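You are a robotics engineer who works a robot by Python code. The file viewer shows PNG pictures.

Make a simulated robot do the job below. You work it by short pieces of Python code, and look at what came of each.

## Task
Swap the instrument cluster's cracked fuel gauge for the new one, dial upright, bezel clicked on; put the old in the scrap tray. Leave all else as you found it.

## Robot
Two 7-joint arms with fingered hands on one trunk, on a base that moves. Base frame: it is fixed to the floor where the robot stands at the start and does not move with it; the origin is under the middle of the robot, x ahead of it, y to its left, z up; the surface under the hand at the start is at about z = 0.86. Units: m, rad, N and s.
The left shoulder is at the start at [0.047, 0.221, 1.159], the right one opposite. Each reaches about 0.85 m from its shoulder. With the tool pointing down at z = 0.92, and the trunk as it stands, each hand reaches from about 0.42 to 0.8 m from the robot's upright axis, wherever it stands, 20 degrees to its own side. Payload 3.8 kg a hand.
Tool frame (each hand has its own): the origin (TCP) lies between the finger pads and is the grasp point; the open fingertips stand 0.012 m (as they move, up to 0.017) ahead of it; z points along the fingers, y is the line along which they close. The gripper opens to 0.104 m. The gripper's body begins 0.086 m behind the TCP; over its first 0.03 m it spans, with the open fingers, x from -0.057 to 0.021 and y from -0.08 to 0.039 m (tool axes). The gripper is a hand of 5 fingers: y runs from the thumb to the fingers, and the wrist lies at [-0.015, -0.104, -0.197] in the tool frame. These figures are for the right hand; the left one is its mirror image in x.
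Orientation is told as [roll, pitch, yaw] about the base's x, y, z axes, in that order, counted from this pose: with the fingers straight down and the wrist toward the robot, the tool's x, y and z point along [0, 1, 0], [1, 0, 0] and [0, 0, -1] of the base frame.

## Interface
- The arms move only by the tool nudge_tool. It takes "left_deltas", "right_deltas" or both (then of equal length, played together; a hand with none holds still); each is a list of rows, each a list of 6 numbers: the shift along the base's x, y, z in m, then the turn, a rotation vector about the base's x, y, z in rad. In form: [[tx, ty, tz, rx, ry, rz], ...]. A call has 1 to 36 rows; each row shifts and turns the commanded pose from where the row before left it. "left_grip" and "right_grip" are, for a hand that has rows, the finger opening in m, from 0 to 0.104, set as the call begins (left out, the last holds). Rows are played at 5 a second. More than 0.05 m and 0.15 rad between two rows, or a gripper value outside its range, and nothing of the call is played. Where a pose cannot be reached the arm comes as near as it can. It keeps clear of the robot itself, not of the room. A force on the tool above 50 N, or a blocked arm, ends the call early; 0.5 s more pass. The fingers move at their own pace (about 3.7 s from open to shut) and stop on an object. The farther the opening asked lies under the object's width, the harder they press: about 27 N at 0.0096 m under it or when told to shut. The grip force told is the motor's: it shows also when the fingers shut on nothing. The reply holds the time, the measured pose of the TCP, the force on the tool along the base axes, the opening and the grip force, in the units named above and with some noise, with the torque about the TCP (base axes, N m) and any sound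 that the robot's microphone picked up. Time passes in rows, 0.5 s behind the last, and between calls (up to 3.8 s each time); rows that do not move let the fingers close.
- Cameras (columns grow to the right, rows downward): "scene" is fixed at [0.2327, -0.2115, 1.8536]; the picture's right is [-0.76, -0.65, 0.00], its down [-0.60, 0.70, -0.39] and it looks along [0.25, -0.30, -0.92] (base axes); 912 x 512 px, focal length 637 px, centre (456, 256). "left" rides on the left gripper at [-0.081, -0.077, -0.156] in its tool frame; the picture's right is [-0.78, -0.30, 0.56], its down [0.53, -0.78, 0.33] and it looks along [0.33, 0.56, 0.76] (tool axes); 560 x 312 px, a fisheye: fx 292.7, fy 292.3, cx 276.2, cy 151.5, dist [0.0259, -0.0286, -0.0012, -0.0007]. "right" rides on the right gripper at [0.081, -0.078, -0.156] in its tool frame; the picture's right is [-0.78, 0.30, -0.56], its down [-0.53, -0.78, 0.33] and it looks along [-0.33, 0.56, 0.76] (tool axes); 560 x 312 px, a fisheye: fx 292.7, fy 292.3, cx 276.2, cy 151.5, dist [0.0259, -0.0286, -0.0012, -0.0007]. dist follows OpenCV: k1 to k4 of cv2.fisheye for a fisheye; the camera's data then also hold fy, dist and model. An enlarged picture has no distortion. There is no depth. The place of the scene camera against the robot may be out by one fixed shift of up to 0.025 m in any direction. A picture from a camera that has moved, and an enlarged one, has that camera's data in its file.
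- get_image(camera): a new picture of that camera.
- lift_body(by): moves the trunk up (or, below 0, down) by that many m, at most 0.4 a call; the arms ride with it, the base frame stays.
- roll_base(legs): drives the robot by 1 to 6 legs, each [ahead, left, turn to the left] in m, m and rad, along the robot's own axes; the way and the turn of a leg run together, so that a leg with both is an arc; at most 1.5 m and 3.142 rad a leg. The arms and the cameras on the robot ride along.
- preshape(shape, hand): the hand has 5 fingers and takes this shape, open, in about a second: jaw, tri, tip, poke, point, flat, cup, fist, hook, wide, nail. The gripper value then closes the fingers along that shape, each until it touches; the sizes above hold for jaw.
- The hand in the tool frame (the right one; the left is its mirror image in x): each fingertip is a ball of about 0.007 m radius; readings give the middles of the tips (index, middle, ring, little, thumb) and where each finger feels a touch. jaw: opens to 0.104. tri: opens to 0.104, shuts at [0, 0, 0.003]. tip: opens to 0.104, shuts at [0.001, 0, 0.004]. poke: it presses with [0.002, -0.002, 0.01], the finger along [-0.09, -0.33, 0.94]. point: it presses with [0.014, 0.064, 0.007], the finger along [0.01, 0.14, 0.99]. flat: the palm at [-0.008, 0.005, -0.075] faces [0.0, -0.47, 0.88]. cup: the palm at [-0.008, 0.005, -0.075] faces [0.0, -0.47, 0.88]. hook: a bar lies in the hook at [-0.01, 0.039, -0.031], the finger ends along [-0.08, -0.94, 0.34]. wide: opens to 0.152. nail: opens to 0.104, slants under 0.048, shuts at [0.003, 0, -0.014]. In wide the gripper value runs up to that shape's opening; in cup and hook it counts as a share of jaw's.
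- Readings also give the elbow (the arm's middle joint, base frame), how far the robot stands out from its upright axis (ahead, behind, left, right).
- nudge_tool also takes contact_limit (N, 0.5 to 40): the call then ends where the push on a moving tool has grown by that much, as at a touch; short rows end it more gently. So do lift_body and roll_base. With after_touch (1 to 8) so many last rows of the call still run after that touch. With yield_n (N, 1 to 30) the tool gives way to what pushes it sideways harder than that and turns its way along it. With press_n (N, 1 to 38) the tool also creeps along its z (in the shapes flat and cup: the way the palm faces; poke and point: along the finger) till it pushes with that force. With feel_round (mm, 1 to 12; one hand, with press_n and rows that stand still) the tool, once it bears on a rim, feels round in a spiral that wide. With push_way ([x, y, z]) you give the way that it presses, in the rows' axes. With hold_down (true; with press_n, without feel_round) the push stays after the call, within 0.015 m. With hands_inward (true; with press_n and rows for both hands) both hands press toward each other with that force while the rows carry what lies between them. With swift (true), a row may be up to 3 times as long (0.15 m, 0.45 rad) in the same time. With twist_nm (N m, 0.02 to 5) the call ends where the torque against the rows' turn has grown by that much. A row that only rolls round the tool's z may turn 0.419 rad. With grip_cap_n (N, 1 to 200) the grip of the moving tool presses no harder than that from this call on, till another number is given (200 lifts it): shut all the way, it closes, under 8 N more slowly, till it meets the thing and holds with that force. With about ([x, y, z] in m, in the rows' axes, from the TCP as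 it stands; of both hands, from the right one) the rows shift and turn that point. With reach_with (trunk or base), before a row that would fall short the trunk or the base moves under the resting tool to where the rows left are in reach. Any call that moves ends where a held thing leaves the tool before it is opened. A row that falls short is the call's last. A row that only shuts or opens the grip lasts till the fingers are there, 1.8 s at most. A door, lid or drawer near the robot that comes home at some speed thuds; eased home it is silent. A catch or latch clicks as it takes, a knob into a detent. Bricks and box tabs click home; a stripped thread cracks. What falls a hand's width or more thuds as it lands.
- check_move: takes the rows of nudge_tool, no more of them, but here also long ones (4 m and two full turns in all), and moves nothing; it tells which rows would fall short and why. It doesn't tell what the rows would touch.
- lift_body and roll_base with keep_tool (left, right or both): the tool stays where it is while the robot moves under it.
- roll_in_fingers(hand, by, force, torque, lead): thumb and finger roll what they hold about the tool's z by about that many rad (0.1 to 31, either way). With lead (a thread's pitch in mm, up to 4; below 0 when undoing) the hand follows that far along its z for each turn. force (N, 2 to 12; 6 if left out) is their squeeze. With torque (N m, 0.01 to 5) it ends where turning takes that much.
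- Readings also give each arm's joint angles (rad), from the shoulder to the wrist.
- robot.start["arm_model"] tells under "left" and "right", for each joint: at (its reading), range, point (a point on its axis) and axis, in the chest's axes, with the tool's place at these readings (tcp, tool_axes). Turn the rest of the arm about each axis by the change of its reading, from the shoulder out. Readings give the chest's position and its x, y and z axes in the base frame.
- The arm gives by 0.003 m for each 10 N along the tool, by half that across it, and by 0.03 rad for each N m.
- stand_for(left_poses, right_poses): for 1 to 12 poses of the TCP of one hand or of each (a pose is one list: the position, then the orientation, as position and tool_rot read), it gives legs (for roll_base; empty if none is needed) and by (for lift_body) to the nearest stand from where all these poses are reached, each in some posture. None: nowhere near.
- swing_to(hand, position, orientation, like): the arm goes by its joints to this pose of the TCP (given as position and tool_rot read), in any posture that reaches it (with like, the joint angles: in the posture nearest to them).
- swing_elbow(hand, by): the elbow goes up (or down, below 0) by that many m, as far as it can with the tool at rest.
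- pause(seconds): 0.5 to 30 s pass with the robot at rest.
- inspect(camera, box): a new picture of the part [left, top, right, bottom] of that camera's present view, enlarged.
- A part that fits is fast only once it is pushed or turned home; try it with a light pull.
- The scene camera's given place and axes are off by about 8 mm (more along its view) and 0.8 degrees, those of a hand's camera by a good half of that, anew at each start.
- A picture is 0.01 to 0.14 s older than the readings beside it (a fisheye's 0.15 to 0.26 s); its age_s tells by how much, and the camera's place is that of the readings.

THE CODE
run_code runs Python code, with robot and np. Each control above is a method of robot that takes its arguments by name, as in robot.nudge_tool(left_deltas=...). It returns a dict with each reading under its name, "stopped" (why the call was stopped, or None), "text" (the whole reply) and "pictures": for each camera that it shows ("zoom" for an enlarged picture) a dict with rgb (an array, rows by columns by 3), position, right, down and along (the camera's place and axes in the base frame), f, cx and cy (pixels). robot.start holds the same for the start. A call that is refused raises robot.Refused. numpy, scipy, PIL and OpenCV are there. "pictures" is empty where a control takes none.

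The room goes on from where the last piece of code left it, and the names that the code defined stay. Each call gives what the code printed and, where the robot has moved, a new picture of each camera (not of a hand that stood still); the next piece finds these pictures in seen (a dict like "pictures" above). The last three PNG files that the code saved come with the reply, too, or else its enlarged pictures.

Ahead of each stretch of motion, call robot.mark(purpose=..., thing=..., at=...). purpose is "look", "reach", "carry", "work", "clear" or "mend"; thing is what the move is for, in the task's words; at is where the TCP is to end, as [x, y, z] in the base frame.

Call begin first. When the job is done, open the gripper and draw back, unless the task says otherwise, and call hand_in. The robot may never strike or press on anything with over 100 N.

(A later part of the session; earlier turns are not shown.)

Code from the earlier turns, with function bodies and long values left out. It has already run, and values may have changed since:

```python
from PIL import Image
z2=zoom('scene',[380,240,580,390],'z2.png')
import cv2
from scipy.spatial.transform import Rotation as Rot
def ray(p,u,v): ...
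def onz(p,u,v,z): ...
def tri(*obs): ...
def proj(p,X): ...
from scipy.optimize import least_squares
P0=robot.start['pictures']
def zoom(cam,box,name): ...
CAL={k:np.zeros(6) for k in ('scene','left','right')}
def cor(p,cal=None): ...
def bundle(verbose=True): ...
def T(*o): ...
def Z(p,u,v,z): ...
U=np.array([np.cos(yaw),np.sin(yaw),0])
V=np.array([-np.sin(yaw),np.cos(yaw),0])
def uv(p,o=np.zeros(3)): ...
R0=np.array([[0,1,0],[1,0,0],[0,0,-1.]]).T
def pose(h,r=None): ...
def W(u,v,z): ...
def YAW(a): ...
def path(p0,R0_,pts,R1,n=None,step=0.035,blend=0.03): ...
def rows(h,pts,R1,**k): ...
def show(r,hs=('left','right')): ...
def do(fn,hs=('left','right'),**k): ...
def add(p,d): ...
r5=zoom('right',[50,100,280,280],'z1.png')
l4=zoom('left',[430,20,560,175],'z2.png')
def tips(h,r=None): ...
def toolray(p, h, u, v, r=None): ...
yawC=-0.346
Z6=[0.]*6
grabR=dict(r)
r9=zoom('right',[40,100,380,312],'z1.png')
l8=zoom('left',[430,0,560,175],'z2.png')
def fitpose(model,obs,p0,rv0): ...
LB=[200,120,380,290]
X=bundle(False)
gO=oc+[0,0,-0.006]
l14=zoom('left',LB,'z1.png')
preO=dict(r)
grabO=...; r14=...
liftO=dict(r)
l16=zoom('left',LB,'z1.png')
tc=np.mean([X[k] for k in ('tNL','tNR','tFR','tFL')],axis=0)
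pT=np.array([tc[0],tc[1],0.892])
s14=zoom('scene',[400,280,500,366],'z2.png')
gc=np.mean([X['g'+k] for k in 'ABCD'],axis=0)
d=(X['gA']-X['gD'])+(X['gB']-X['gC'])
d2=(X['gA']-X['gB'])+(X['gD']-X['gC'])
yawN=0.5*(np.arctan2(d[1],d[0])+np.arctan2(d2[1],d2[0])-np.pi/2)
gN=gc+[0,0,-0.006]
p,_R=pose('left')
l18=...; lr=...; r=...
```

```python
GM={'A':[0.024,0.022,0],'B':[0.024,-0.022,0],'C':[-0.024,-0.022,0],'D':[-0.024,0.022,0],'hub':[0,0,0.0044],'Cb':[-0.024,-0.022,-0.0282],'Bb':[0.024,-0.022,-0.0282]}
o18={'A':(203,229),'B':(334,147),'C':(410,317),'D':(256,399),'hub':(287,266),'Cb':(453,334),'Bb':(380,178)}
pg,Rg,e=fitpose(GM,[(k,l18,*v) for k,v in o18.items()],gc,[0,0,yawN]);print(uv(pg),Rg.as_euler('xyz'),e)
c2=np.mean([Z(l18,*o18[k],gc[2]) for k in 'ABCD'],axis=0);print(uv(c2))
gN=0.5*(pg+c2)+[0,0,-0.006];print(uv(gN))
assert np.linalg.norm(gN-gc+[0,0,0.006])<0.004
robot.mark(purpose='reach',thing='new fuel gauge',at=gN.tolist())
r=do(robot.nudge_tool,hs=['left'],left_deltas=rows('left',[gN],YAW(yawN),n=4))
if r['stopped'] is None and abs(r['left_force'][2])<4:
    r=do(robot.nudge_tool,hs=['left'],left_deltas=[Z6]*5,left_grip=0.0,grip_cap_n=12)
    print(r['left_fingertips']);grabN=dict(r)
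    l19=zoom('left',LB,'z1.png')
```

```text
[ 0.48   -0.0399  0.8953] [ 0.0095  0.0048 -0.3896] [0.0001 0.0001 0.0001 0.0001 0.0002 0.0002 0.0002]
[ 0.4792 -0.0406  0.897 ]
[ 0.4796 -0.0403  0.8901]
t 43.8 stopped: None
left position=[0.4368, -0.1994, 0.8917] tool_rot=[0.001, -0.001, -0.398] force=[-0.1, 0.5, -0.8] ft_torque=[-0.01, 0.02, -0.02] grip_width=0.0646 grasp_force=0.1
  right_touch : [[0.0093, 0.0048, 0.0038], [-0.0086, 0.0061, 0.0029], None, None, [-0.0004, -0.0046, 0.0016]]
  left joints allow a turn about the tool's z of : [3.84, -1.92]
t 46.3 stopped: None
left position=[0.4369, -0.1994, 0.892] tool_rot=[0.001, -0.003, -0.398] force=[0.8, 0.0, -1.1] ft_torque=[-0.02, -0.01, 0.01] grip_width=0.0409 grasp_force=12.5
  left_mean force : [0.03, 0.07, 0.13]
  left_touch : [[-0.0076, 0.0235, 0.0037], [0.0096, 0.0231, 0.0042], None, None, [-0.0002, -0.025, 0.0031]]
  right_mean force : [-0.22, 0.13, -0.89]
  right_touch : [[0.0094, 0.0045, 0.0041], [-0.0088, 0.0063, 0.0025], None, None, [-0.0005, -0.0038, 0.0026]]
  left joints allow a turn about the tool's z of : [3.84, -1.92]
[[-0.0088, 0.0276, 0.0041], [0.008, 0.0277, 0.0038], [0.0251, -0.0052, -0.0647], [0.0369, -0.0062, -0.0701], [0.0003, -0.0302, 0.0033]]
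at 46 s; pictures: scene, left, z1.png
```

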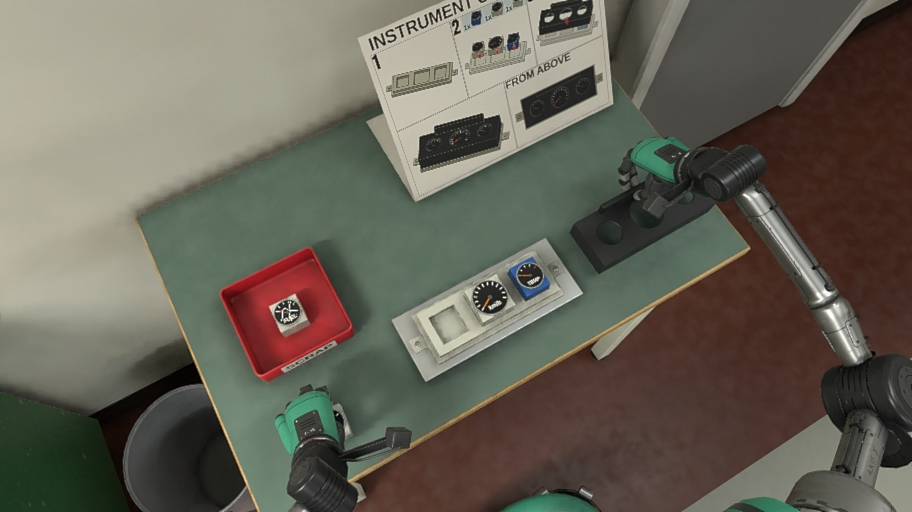

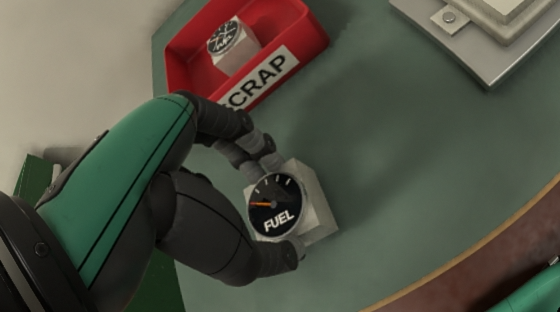

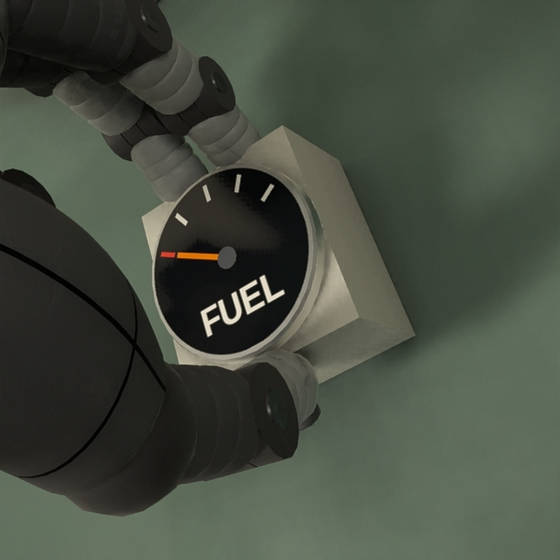

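```python
def toolcam(p,h):
    # the picture's camera, placed in the (roll,pitch,yaw = 0) hand frame at the TCP
    p0=P0[h];pp,RR=pose(h,robot.start);M=RR.as_matrix().T
    s=1 if h=='right' else -1
    q=dict(p);q['position']=R0@np.array([0.081*s,-0.0775,-0.156])
    for k in ('right','down','along'): q[k]=M@p0[k]
    return q
o14={'A':(132,205),'B':(274,108),'C':(352,296),'D':(183,391),'hub':(219,240)}
o19={'A':(141,217),'B':(283,125),'C':(359,317),'hub':(227,257),'Cb':(415,336),'Bb':(339,161)}
o16={'A':(133,209),'B':(272,113),'C':(352,304),'hub':(217,246),'Cb':(409,322),'Bb':(331,148)}
def inhand(p,o,model=GM,h='left',p0=(0,0,0)):
    q=toolcam(p,h);a,b,e=fitpose(model,[(k,q,*v) for k,v in o.items()],p0,[0,0,0]);print(a,b.as_euler('xyz'),e);return a,b
h14=inhand(l14,o14);h16=inhand(l16,o16);h19=inhand(l19,o19)
pO=0.5*(pose('left',preO)[0]+pose('left',grabO)[0]);RO=pose('left',preO)[1]
seat=pO+RO.apply(h14[0]);print('seat',seat,uv(seat))
gI=seat-YAW(-0.348).apply(h19[0]);print(gI)
robot.mark(purpose='carry',thing='new fuel gauge',at=gI.tolist())
p,_R=pose('left')
lr=rows('left',[p+[0,0,0.055],gI+[0,0,0.045],gI+[0,0,0.015]],YAW(-0.348),n=14,blend=0.03)
r=do(robot.nudge_tool,hs=['left'],left_deltas=lr+[Z6])
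l20=zoom('left',LB,'z1.png')
l21=zoom('left',[290,80,460,250],'z2.png')
s15=zoom('scene',[400,280,500,366],'z3.png')
```

```text
[-0.0011 -0.0006  0.0089] [0.0173 0.0058 0.0122] [0.0002 0.0001 0.0001 0.0001 0.0001]
[-0.0022  0.0001  0.0088] [-0.0067 -0.01    0.0026] [0.0001 0.     0.0002 0.0002 0.0001 0.0001]
[-0.004   0.0004  0.0059] [ 0.0111  0.0023 -0.0087] [0.0001 0.     0.0001 0.0001 0.     0.    ]
seat [ 0.4015 -0.4265  0.9184] [ 0.5214 -0.2669  0.9184]
[ 0.4051 -0.4283  0.9124]
t 49.8 stopped: None
left position=[0.4066, -0.4279, 0.927] tool_rot=[0.004, 0.003, -0.351] force=[-0.1, -0.4, -0.4] ft_torque=[0.0, 0.04, -0.01] grip_width=0.0408 grasp_force=11.6
  left_touch : [[-0.0081, 0.0232, 0.0042], [0.0093, 0.023, 0.0041], None, None, [-0.0006, -0.0247, 0.0027]]
  right_touch : [[0.0092, 0.005, 0.0044], [-0.0091, 0.0061, 0.0028], None, None, [0.0013, -0.0034, 0.0028]]
  left joints allow a turn about the tool's z of : [2.443, -1.396]
at 50 s; pictures: scene, left, z1.png, z2.png, z3.png
```

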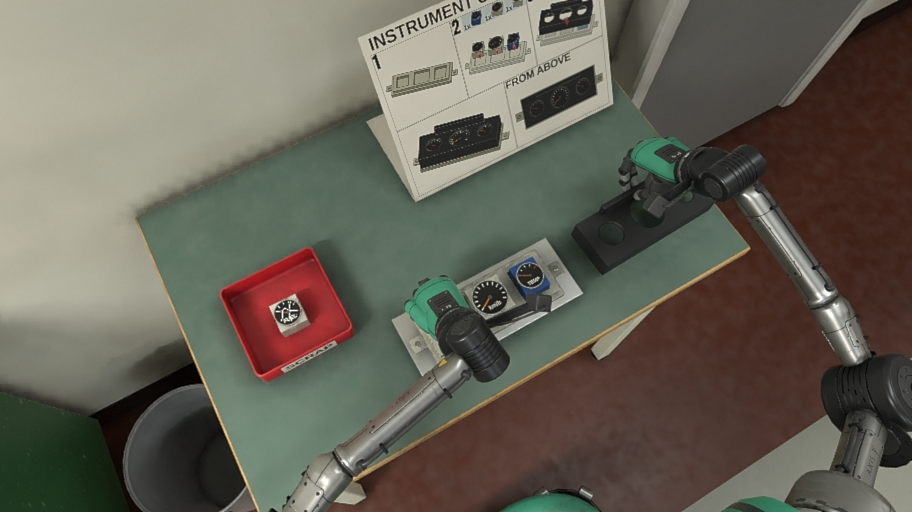

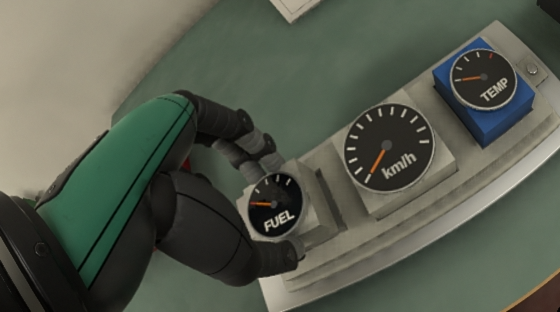

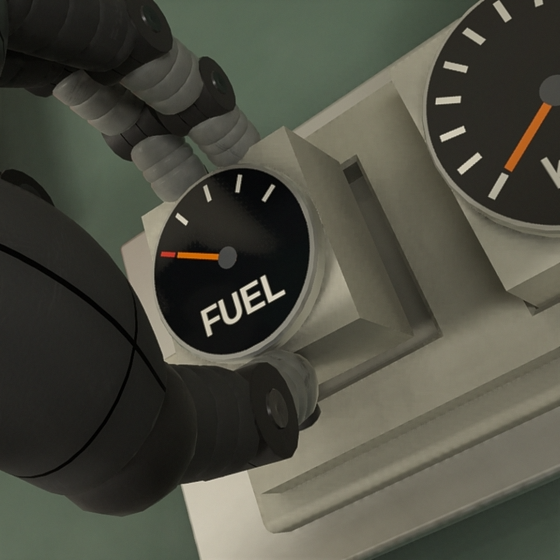

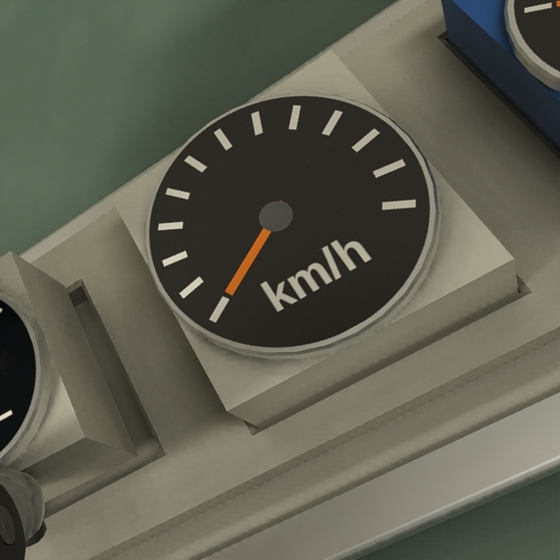

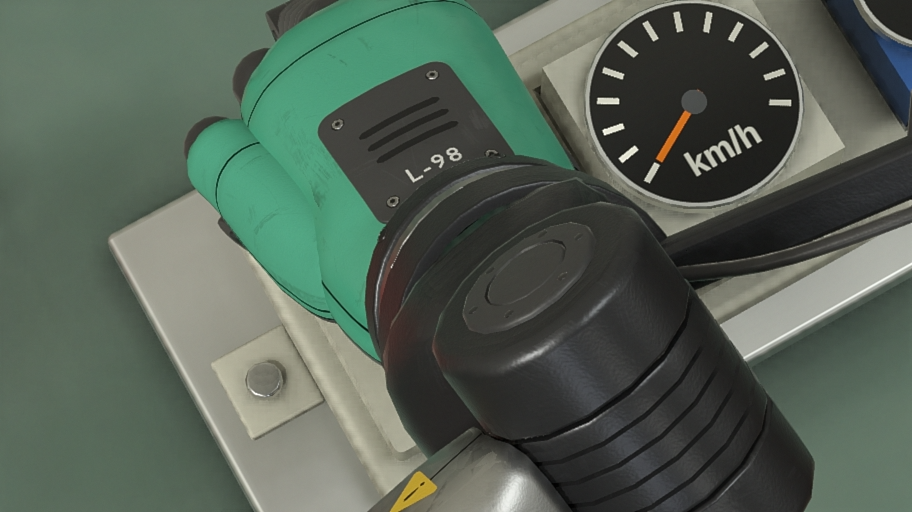

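```python
zt=X['oA'][2];zp=zt-0.020
Rc=YAW(-0.347)
pc=np.mean([Z(s14,*q,zp) for q in ((323,223),(479,140),(574,302),(418,387))],axis=0);pc[2]=zt
HM={}
for k,(q,z) in {'pA':((323,223),zp),'pB':((479,140),zp),'pC':((574,302),zp),'pD':((418,387),zp),'kA':((541,68),zt),'kD':((654,251),zt),'kC':((845,146),zt),'kpD':((650,280),zp),'kpC':((846,172),zp),'hub':((694,102),zt+0.0044)}.items():
    HM[k]=Rc.inv().apply(Z(s14,*q,z)-pc);print(k,HM[k])
qa,qb=toolcam(l20,'left'),toolcam(l21,'left')
ph,Rh,e=fitpose(HM,[('pB',qa,358,154),('pC',qa,443,335),('kA',qa,392,80),('kD',qb,225,410),('kC',qb,515,258),('kpD',qb,251,435),('kpC',qb,530,292),('hub',qb,276,216),('pB',qb,85,277),('pC',qb,164,455)],[0,0,-0.01],[0,0,0])
print(ph,Rh.as_euler('xyz'),e)
h20=inhand(l20,{'A':(141,217),'B':(285,126),'C':(359,317),'hub':(227.5,257.5),'Cb':(415,336),'Bb':(340,162)})
print('gauge in housing',Rh.inv().apply(h20[0]-ph),(Rh.inv()*h20[1]).as_euler('xyz'))
print('bottom',Rh.inv().apply(h20[0]+h20[1].apply([0,0,-0.028])-ph))
q=toolcam(l14,'left')
ph0,Rh0,e=fitpose(HM,[('pB',q,319,127),('pC',q,401,314),('kA',q,347,34),('kD',q,463,266),('kpD',q,498,291),('hub',q,520,49)],[0,0,0],[0,0,0])
print(ph0,Rh0.as_euler('xyz'),e)
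print('old in housing',Rh0.inv().apply(h14[0]-ph0),(Rh0.inv()*h14[1]).as_euler('xyz'))
```

```text
pA [ 0.0257  0.0237 -0.02  ]
pB [ 0.0255 -0.0237 -0.02  ]
pC [-0.0257 -0.0234 -0.02  ]
pD [-0.0255  0.0234 -0.02  ]
kA [ 0.0291 -0.0445  0.    ]
kD [-0.0287 -0.045   0.    ]
kC [-0.0287 -0.1031  0.    ]
kpD [-0.0304 -0.0439 -0.02  ]
kpC [-0.0304 -0.1046 -0.02  ]
hub [-0.     -0.0738  0.0044]
[-0.0034 -0.0014 -0.0095] [0.0038 0.0098 0.0026] [0.0006 0.0003 0.0019 0.0003 0.0005 0.0006 0.0005 0.0004 0.0006 0.0003]
[-0.004   0.0005  0.0056] [ 0.0156  0.0051 -0.0104] [0.0002 0.0003 0.0002 0.0001 0.0002 0.0001]
gauge in housing [-0.0007  0.002   0.0151] [ 0.0119 -0.0048 -0.0129]
bottom [-0.0006  0.0023 -0.0129]
[-0.001  -0.0007  0.0093] [-0.0015 -0.0016 -0.004 ] [0.0004 0.0004 0.0004 0.0005 0.0002 0.0002]
old in housing [-0.0001  0.0001 -0.0004] [0.0189 0.0074 0.0162]
at 50 s; pictures: none, as the robot has not moved
```

```python
ph,Rh,e=fitpose(HM,[('pB',qa,358,154),('pC',qa,443,335),('kA',qb,114,205),('kD',qb,225,410),('kC',qb,515,258),('kpD',qb,251,435),('kpC',qb,530,292),('hub',qb,276,216),('pB',qb,85,277),('pC',qb,164,455)],[0,0,-0.01],[0,0,0])
print(ph,Rh.as_euler('xyz'),e)
print('gauge in housing',Rh.inv().apply(h20[0]-ph),(Rh.inv()*h20[1]).as_euler('xyz'))
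print('bottom',Rh.inv().apply(h20[0]+h20[1].apply([0,0,-0.028])-ph))
def overlay(p,q,pts,name,gain=1.5,scale=2):
    im=np.clip(p['rgb'].astype(float)*gain,0,255).astype(np.uint8)
    im=cv2.resize(im,None,fx=scale,fy=scale,interpolation=cv2.INTER_CUBIC)
    for x,col in pts:
        u_,v_=proj(cor(q),x)*scale
        cv2.circle(im,(int(round(u_)),int(round(v_))),2,col,-1)
    Image.fromarray(im).save(name)
l22=zoom('left',[275,145,375,250],'z2.png');qc=toolcam(l22,'left')
overlay(l22,qc,[(ph+Rh.apply(m),(255,0,0)) for m in HM.values()]+[(h20[0]+h20[1].apply(m),(0,0,255)) for m in GM.values()],'z1.png')
p,R_=pose('left');print('by readings',uv(p+R_.apply(h20[0]))-uv(seat))
```

```text
[-0.0035 -0.0014 -0.0094] [0.0008 0.0072 0.0024] [0.0005 0.0003 0.0016 0.0002 0.0005 0.0006 0.0004 0.0003 0.0006 0.0003]
gauge in housing [-0.0006  0.0019  0.0149] [ 0.0148 -0.0022 -0.0128]
bottom [-0.0005  0.0023 -0.013 ]
by readings [0.0013 0.0009 0.0142]
at 50 s; pictures: z2.png, z1.png
```

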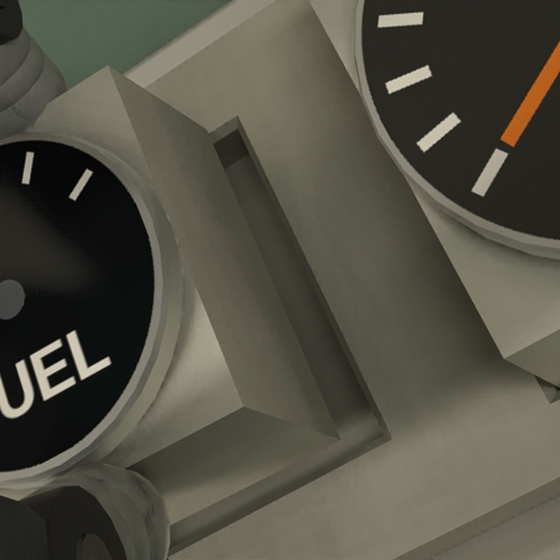

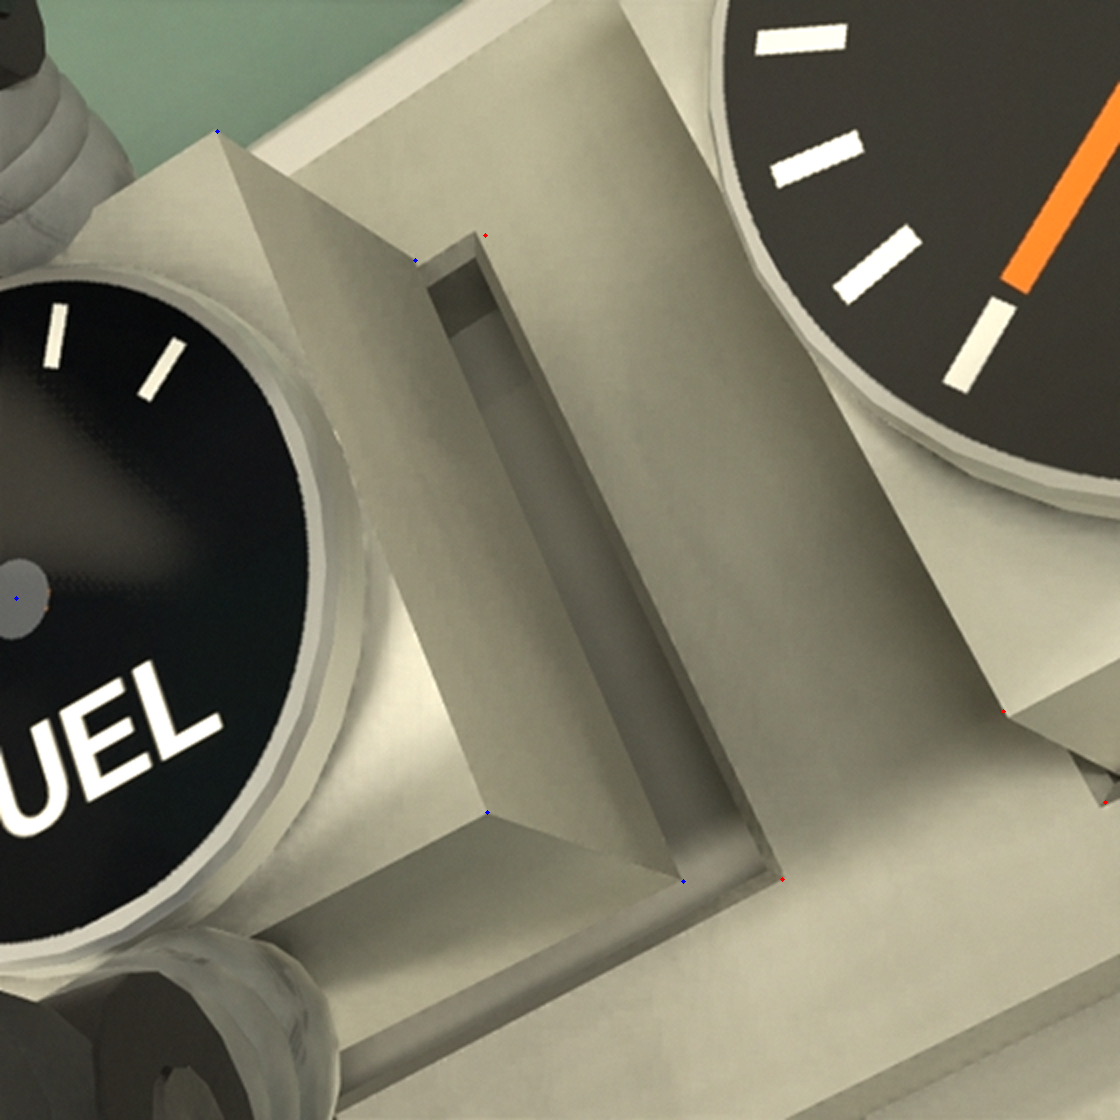

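```python
robot.mark(purpose='work',thing='new fuel gauge',at=gI.tolist())
c=np.r_[-0.0007*V+[0,0,-0.002],-0.004*U+[0,0,0.007]].tolist()
r=do(robot.nudge_tool,hs=['left'],left_deltas=[c,c]+[[0,0,-0.0018,0,0,0]]*9,contact_limit=7)
print(r['left_fingertips'])
l23=zoom('left',LB,'z1.png')
l24=zoom('left',[275,145,375,250],'z2.png')
```

```text
t 52.6 stopped: stopped in row 11 (left hand): the force on the tool changed by as much as was asked; the commanded pose now lies on the row's line, as far along as the tool got
left position=[0.4054, -0.4303, 0.9131] tool_rot=[-0.006, 0.002, -0.333] force=[0.7, -0.1, 1.2] ft_torque=[0.0, 0.01, -0.04] grip_width=0.041 grasp_force=12.1
  left_touch : [[-0.0098, 0.0226, 0.0041], [0.0097, 0.0231, 0.0042], None, None, [0.0005, -0.025, 0.0029]]
  right_touch : [[0.0083, 0.0049, 0.0044], [-0.0089, 0.0059, 0.0033], None, None, [0.0007, -0.0039, 0.003]]
  left joints allow a turn about the tool's z of : [2.443, -1.396]
  stopped in row 11 (left hand) : the force on the tool changed by as much as was asked; the commanded pose now lies on the row's line, as far along as the tool got
[[-0.0084, 0.0265, 0.0039], [0.0094, 0.0275, 0.0039], [0.0246, -0.004, -0.066], [0.0369, -0.0062, -0.0701], [0.0003, -0.0302, 0.0033]]
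at 53 s; pictures: scene, left, z1.png, z2.png
```

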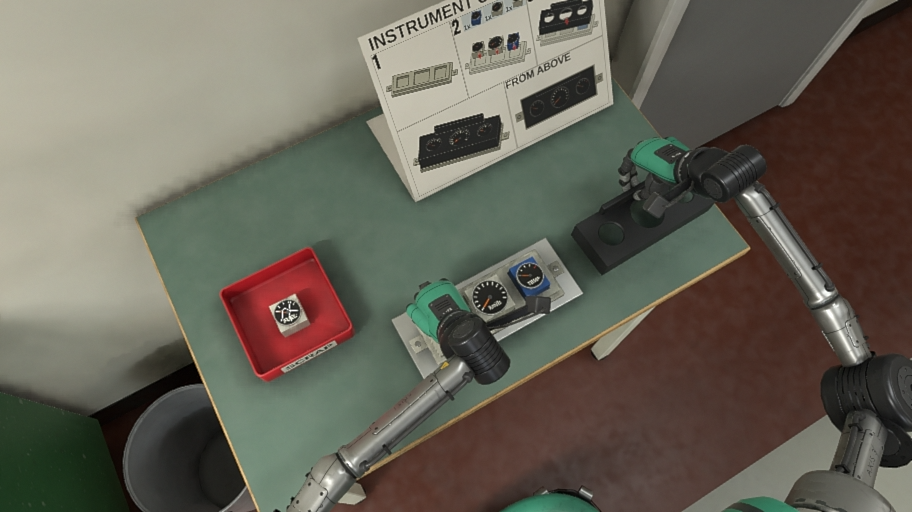

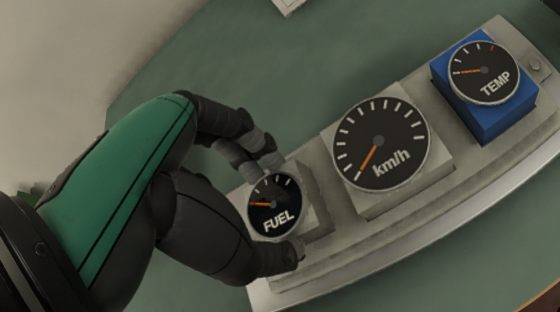

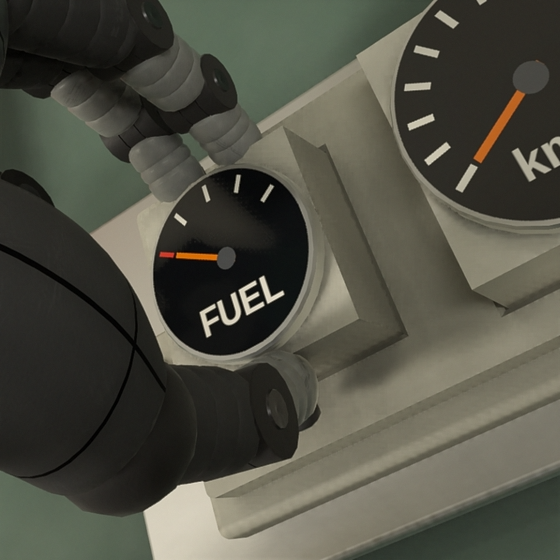

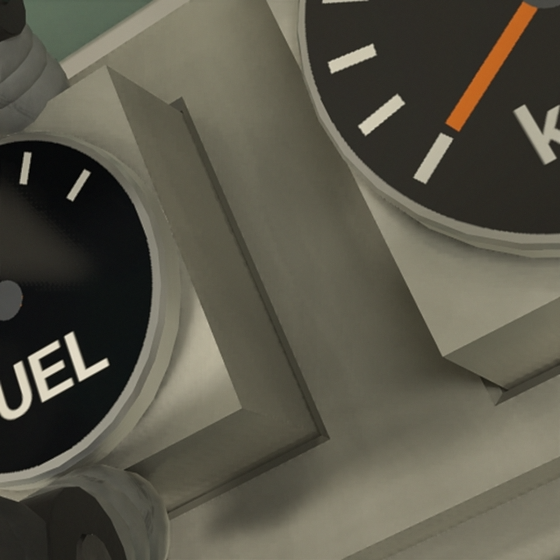

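```python
q=toolcam(l23,'left')
ph1,Rh1,e=fitpose(HM,[('pB',q,326,145),('pC',q,408,335),('kA',q,356,55),('kD',q,471,288),('kpD',q,502,313),('hub',q,531,77)],[0,0,0],[0,0,0])
print(ph1,Rh1.as_euler('xyz'),e)
h23=inhand(l23,{'A':(140,217),'B':(284,127),'C':(358,318),'hub':(226,258)})
print('new in housing',Rh1.inv().apply(h23[0]-ph1),(Rh1.inv()*h23[1]).as_euler('xyz'))
print(liftO['text'][-300:])
```

```text
[-0.0038  0.0007  0.0057] [ 0.0191  0.0005 -0.01  ] [0.0003 0.0002 0.0003 0.0003 0.0002 0.0001]
[-0.004   0.0008  0.0059] [ 0.0314  0.0155 -0.0111] [0.     0.0001 0.0001 0.0001]
new in housing [-0.0002  0.      0.0001] [ 0.0123  0.015  -0.0014]
e tool's z of: [2.443, -1.396]
trunk travel left (down, up): [-0.236, 0.22]
robot x, y, heading: [-0.0632, -0.1676, -0.342]
stands out: [0.61, 0.359, 0.354, 0.549]
chest position: [-0.0541, -0.1734, 1.1639]
chest axes: [[0.9347, -0.3314, -0.1284], [0.3342, 0.9425, 0.0003], [0.1209, -0.0432, 0.9917]]
at 53 s; pictures: none, as the robot has not moved
```

```python
p,_R=pose('left')
robot.mark(purpose='clear',thing='new fuel gauge',at=p.tolist())
r=do(robot.nudge_tool,left_deltas=[Z6],left_grip=0.066)
l25=zoom('left',LB,'z2.png')
RB=[40,100,380,312]
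r15=zoom('right',RB,'z3.png')
from scipy.ndimage import map_coordinates,gaussian_filter
hw,hl=0.043,0.115
BZ={'FL':[hw,hl,0],'NL':[-hw,hl,0],'NR':[-hw,-hl,0],'FR':[hw,-hl,0]}
def projn(q,Xs):
    d=Xs-q['position'];z=d@q['along'];return np.c_[q['cx']+q['f']*(d@q['right'])/z,q['cy']+q['f']*(d@q['down'])/z]
def edgefit(views,p0,R0_,free=6,wins=(6,3,2)):
    # views: (camera, [(a,b) model segments])
    x=np.r_[p0,R0_.as_rotvec()]
    for win in wins:
        data=[]
        for q,segs in views:
            qc_=cor(q);im=np.dstack([gaussian_filter(q['rgb'][...,c].astype(float),0.8) for c in range(3)])
            for a_,b_ in segs:
                M=np.linspace(a_,b_,25);uvp=projn(qc_,x[:3]+Rot.from_rotvec(x[3:]).apply(M))
                t=uvp[-1]-uvp[0];t/=np.linalg.norm(t);n=np.array([-t[1],t[0]]);s=np.arange(-win,win+.01,0.125)
                E=[]
                for c in uvp:
                    pts=c+np.outer(s,n)-0.5
                    pr_=np.array([sum(map_coordinates(im[...,k],[pts[:,1]+j*t[1],pts[:,0]+j*t[0]],order=1) for j in (-2,-1,0,1,2)) for k in range(3)])
                    g=np.linalg.norm(gaussian_filter(np.gradient(pr_,axis=1),(0,4)),axis=0);E.append(c+n*s[g.argmax()])
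                data.append((qc_,M,np.array(E),n))
        def f(y):
            R=Rot.from_rotvec(y[3:]);return np.concatenate([(projn(qc_,y[:3]+R.apply(M))-E)@n for qc_,M,E,n in data])
        so=least_squares(f,x,loss='soft_l1',f_scale=0.4);x=so.x
    return x[:3],Rot.from_rotvec(x[3:]),np.median(np.abs(so.fun.reshape(-1,25)),axis=1)
BSEG=[([-0.038,hl,0],[0.038,hl,0]),([-hw,0.11,0],[-hw,-0.11,0]),([hw,0.11,0],[hw,0.073,0]),([-0.038,-hl,0],[0.025,-hl,0])]
for n,p_,o in (('now',r15,{'FL':(217,128),'NL':(67,317),'NR':(517,452),'FR':(533,308)}),('r14',r14,{'FL':(217,128),'NL':(67,317),'NR':(517,452),'FR':(533,308)}),('grab',r9,{'FL':(222,124),'NL':(73,297),'NR':(524,463),'FR':(540,312)})):
    a_,b_=inhand(p_,o,BZ,'right',[-0.038,0,-0.014])
    a_,b_,e=edgefit([(toolcam(p_,'right'),BSEG)],a_,b_);print(n,a_,b_.as_euler('xyz'),e)
    if n=='now': hb=(a_,b_)
    if n=='grab': hb0=(a_,b_)
```

```text
t 54.3 stopped: None
left position=[0.4054, -0.4274, 0.9122] tool_rot=[-0.006, 0.003, -0.334] force=[-0.8, 0.5, -0.6] ft_torque=[0.01, 0.0, 0.01] grip_width=0.066 grasp_force=0.2
right position=[0.3124, -0.7897, 0.9388] tool_rot=[0.004, 0.005, -0.348] force=[-0.6, 0.1, -1.8] ft_torque=[0.02, -0.05, 0.02] grip_width=0.0069 grasp_force=11.7
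  left_mean force : [-0.17, -0.01, 0.6]
  right_mean force : [0.23, 0.07, -0.99]
  right_touch : [[0.0082, 0.005, 0.0041], [-0.0082, 0.0062, 0.0038], None, None, [0.0011, -0.0038, 0.0033]]
  left joints allow a turn about the tool's z of : [2.443, -1.396]
[-0.0406 -0.0019 -0.0152] [ 0.0486 -0.0403  0.04  ] [0.0001 0.0001 0.0004 0.0004]
now [-0.0406 -0.0015 -0.0131] [ 0.0301 -0.0036  0.0396] [0.0151 0.0154 0.0017 0.1225]
[-0.0406 -0.0019 -0.0152] [ 0.0486 -0.0403  0.04  ] [0.0001 0.0001 0.0004 0.0004]
r14 [-0.0408 -0.0015 -0.0142] [ 0.0478 -0.0312  0.0414] [0.0136 0.0087 0.0042 0.0554]
[-0.0395 -0.0001 -0.0137] [-0.0044 -0.0176  0.0023] [0.0003 0.0003 0.0001 0.0002]
grab [-0.0401 -0.0005 -0.0126] [ 0.0094 -0.0027 -0.0026] [0.022  0.005  0.004  0.0189]
at 54 s; pictures: scene, left, z2.png, z3.png
```

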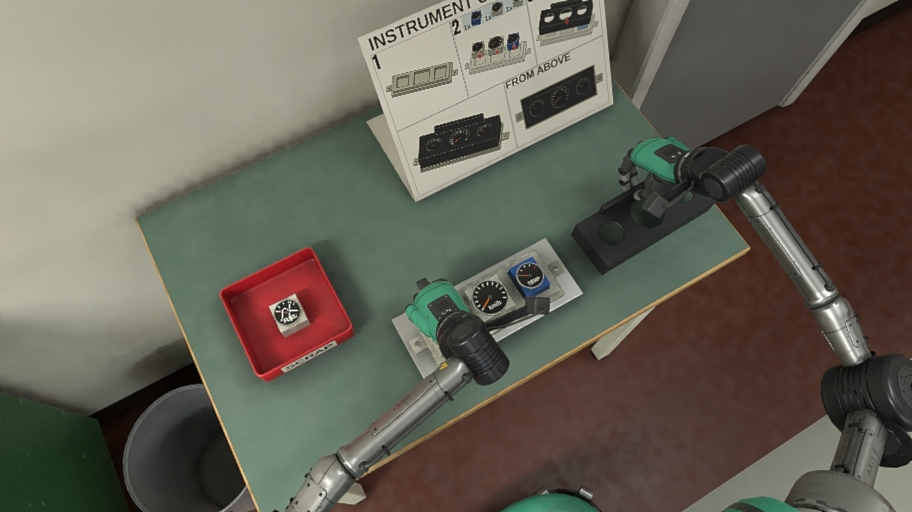

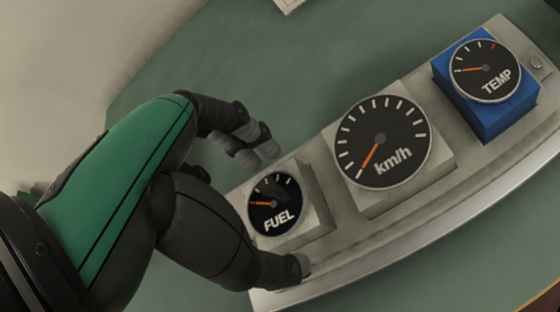

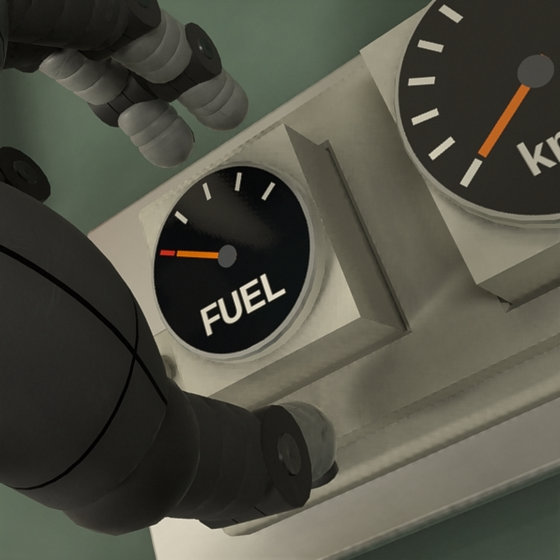

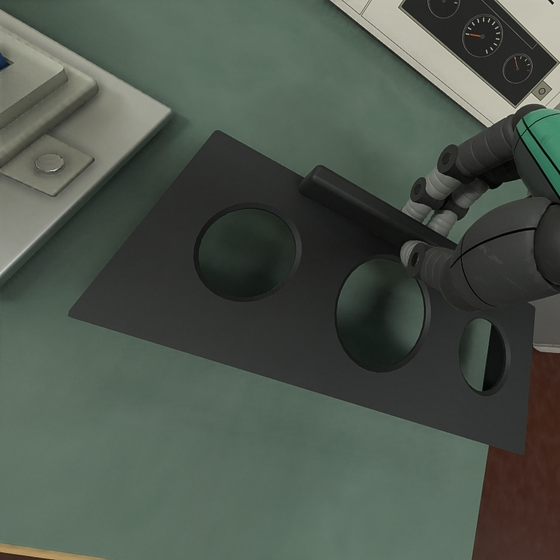

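```python
pg_,Rg_=pose('right',grabR)
bseat=pg_+Rg_.apply(hb0[0]);print(uv(bseat),uv(X['kmhub']))
Rt=YAW(-0.347)*Rot.from_euler('xyz',[0.027,-0.012,0.041]).inv()
tR=bseat-Rt.apply(hb[0])
robot.mark(purpose='carry',thing='bezel',at=tR.tolist())
p,_R=pose('left');pw=np.array([0.4475,-0.2022,1.0193])
lr=rows('left',[p+[0,0,0.07],pw],YAW(-0.339),n=12,blend=0.04)+[Z6]*6
q_,_R=pose('right')
rr=rows('right',[q_+[0,0,0.068],tR+[0,0,0.066],tR+[0,0,0.044]],Rt,n=18,blend=0.025)
print(robot.check_move(left_deltas=lr,right_deltas=rr)['text'])
r=do(robot.nudge_tool,left_deltas=lr,right_deltas=rr)
print(r['right_fingertips'])
r16=zoom('right',RB,'z1.png')
l26=zoom('left',[430,0,560,175],'z2.png')
s16=zoom('scene',[380,220,600,390],'z3.png')
```

```text
[ 0.5213 -0.3412  0.9287] [ 0.5226 -0.3402  0.9212]
every row is in reach
left fingertips at the last pose, as now bent (base frame): [[0.482, -0.224, 1.016], [0.487, -0.208, 1.016], [0.448, -0.177, 1.076], [0.451, -0.166, 1.082], [0.408, -0.19, 1.017]]
right fingertips at the last pose, as now bent (base frame): [[0.428, -0.505, 0.982], [0.422, -0.522, 0.983], [0.403, -0.53, 1.052], [0.397, -0.54, 1.057], [0.406, -0.506, 0.983]]
t 58.5 stopped: None
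left position=[0.4467, -0.1995, 1.0184] tool_rot=[0.003, 0.002, -0.343] force=[0.6, -0.2, -0.3] ft_torque=[0.0, 0.01, 0.0] grip_width=0.066 grasp_force=0.0
right position=[0.4155, -0.5101, 0.9865] tool_rot=[-0.021, 0.013, -0.387] force=[-1.0, -0.5, -1.4] ft_torque=[-0.01, 0.0, 0.03] grip_width=0.0065 grasp_force=12.7
  right_touch : [[0.0087, 0.005, 0.0038], [-0.0088, 0.0066, 0.0023], None, None, [0.0007, -0.0047, 0.0032]]
  left joints allow a turn about the tool's z of : [3.665, -2.269]
  right joints allow a turn about the tool's z of : [2.443, -2.443]
[[0.0088, 0.0107, 0.0039], [-0.0086, 0.0122, 0.003], [-0.0254, -0.0048, -0.0647], [-0.037, -0.0055, -0.0699], [0.0009, -0.0102, 0.0029]]
at 58 s; pictures: scene, right, left, z1.png, z2.png, z3.png
```

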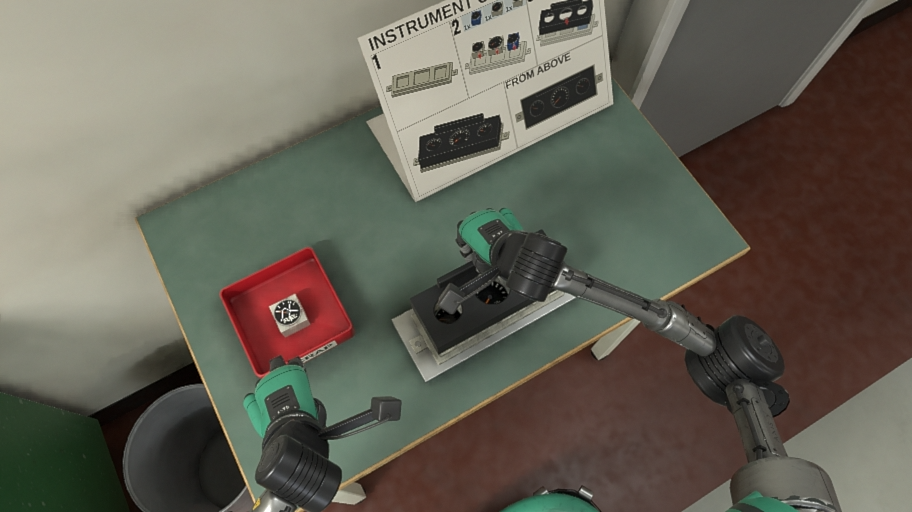

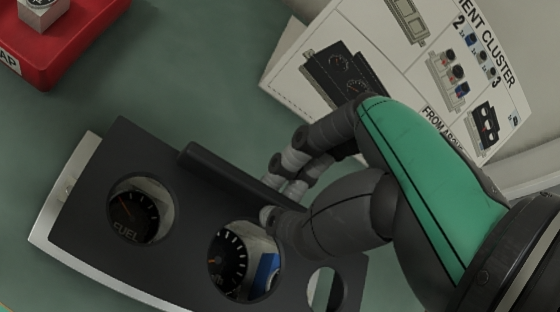

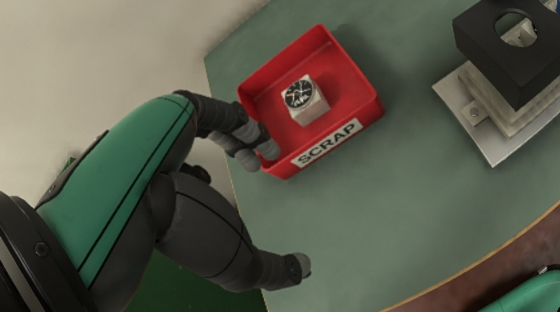

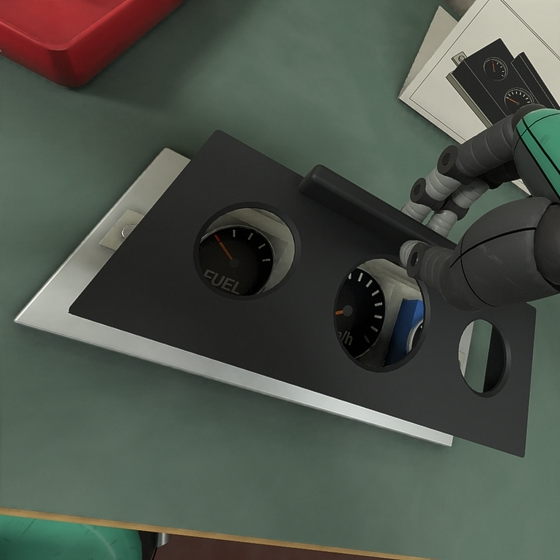

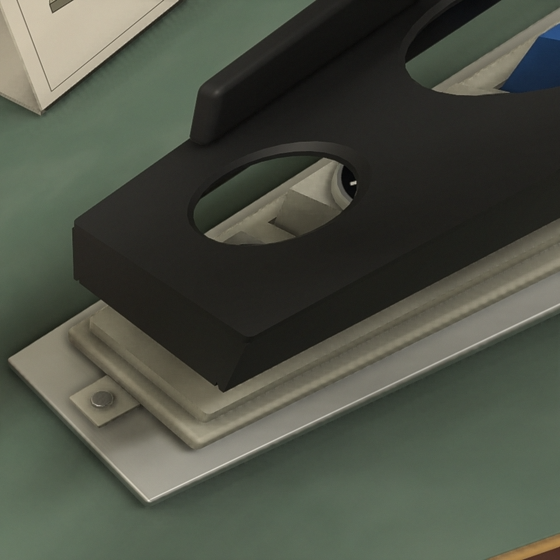

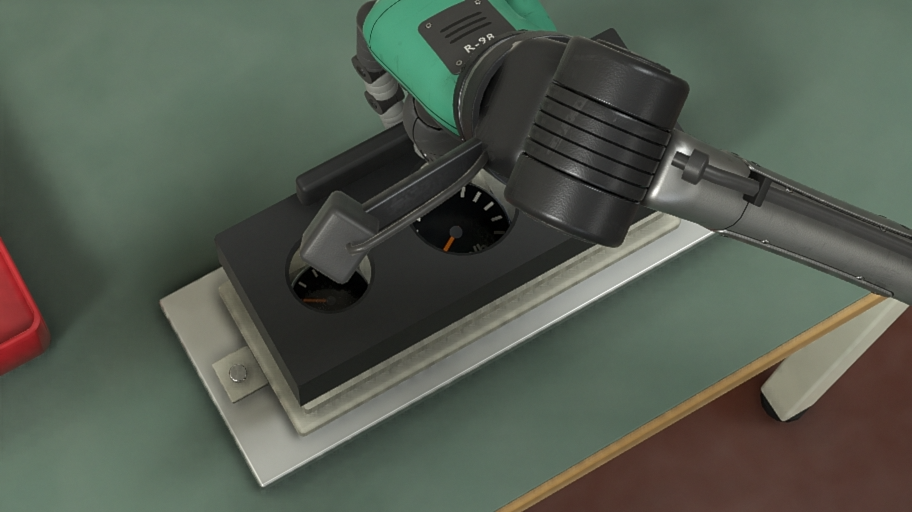

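```python
CAL['id']=np.zeros(6)
def reloc(p,o):
    q=cor(p);q['cam']='id'
    def mk(x):
        R=Rot.from_rotvec(x[3:]);w=dict(q);w['position']=q['position']+x[:3]
        for k in ('right','down','along'): w[k]=R.apply(q[k])
        return w
    def f(x):
        w=mk(x);r=[x[:3]/0.001,x[3:]/0.003]
        for k,(u_,v_) in o.items():
            a_,d=ray(w,u_,v_);e=X[k]-a_;r.append((e-d*(e@d))/0.0003)
        return np.concatenate(r)
    s=least_squares(f,np.zeros(6));print('reloc',s.x,round(s.cost,1));return mk(s.x)
H=0.040
LSEG=[([hw,0.11,0],[hw,0.078,0]),([0.035,hl,-H],[-0.035,hl,-H]),([-hw,0.11,-H],[-hw,0.0,-H]),([hw,hl,-0.006],[hw,hl,-0.034])]
SSEG=[([hw,0.11,0],[hw,0.078,0]),([0.035,hl,-H],[-0.035,hl,-H]),([-hw,0.11,-H],[-hw,-0.04,-H])]
r5r=reloc(r5,{'plateFL':(248,97),'plateNL':(70,298),'fuelhub':(341,237),'kmhub':(482,313),'bolt':(208,198)})
l4r=reloc(l4,{'plateFL':(11,326),'plateNL':(165,483),'bolt':(113,370)})
r9r=reloc(r9,{'plateNR':(495,476),'fuelhub':(251,243),'kmhub':(381,308),'temphub':(480,357),'bolt':(131,206),'plateFL':(177,115)})
l8r=reloc(l8,{'plateFL':(11,362),'plateNL':(154,507),'bolt':(106,403)})
def rep(n,t): print(n,uv(t[0]),(YAW(-0.347).inv()*t[1]).as_euler('xyz'),t[2])
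ref0=edgefit([(r5r,[BSEG[0],BSEG[2],([-hw,0.11,-H],[-hw,0.0,-H])]),(l4r,LSEG),(z2,SSEG)],bseat,YAW(-0.347));rep('start',ref0)
ref1=edgefit([(r9r,BSEG),(l8r,LSEG),(z2,SSEG)],bseat,YAW(-0.347));rep('grabbed',ref1)
r16r=reloc(r16,{'plateFL':(165,147),'plateNL':(14,321),'plateNR':(452,446),'fuelhub':(234,263),'kmhub':(348,311)})
l26r=reloc(l26,{'plateFL':(8,359),'plateNL':(149,502),'bolt':(102,399)})
p,R_=pose('right')
now=edgefit([(r16r,BSEG),(l26r,LSEG),(s16,SSEG)],p+R_.apply(hb[0]),R_*hb[1]);rep('now',now)
rep('by hand',(p+R_.apply(hb[0]),R_*hb[1],0))
a_,b_,e=edgefit([(toolcam(r16,'right'),BSEG)],*hb);print(a_,b_.as_euler('xyz'),e)
```

```text
reloc [ 0.0011  0.0007  0.0005  0.0014 -0.0011  0.0029] 2.2
reloc [-0.0004  0.      0.0005 -0.0005  0.0009  0.0016] 1.3
reloc [ 0.0011 -0.0008 -0.0019 -0.      0.0031 -0.0021] 9.5
reloc [ 0.0001 -0.0001 -0.0004  0.0002  0.001   0.0006] 1.4
start [ 0.5232 -0.3406  0.925 ] [0.0147 0.0129 0.0049] [0.2497 0.2509 0.3738 0.2499 0.3749 0.2499 0.5011 0.0045 0.1267 0.3742]
grabbed [ 0.522  -0.3404  0.9272] [ 0.0087 -0.02    0.0004] [0.5107 0.2289 0.6251 0.3675 0.2525 0.3905 0.6235 0.7381 0.1297 0.3643 0.3759]
reloc [ 0.0003 -0.0002 -0.0007 -0.0005  0.0019  0.0006] 4.5
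reloc [ 0.0003 -0.0003  0.0002 -0.0011 -0.      0.0015] 2.0
now [ 0.5221 -0.34    0.9729] [-0.0027  0.0063 -0.0048] [0.3705 0.3707 0.37   0.1153 0.1141 0.6253 0.3788 0.7548 0.0032 0.6292 0.1212]
by hand [ 0.5219 -0.3409  0.974 ] [ 0.0096  0.0102 -0.0003] 0
[-0.0407 -0.0012 -0.0132] [ 0.0217 -0.0031  0.0312] [0.0076 0.0042 0.0052 0.0097]
at 58 s; pictures: none, as the robot has not moved
```

```python
p,R_=pose('right')
dR=Rot.from_rotvec(0.010*U-0.008*V+[0,0,0.008])
cen=now[0]
tgt=cen+0.0003*U-0.0004*V+[0,0,-0.034]+dR.apply(p-cen)
robot.mark(purpose='carry',thing='bezel',at=tgt.tolist())
r=do(robot.nudge_tool,hs=['right'],right_deltas=rows('right',[tgt],dR*R_,n=7),contact_limit=5)
r17=zoom('right',RB,'z1.png')
l27=zoom('left',[430,0,560,175],'z2.png')
s17=zoom('scene',[380,220,600,390],'z3.png')
```

```text
t 60.4 stopped: None
right position=[0.4158, -0.5085, 0.9523] tool_rot=[-0.015, 0.007, -0.379] force=[0.7, 0.1, -0.5] ft_torque=[0.04, -0.02, -0.01] grip_width=0.007 grasp_force=12.2
  right_touch : [[0.0098, 0.0047, 0.004], [-0.0091, 0.0052, 0.0035], None, None, [0.0009, -0.0048, 0.0036]]
  right joints allow a turn about the tool's z of : [2.618, -2.618]
at 60 s; pictures: scene, right, z1.png, z2.png, z3.png
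```

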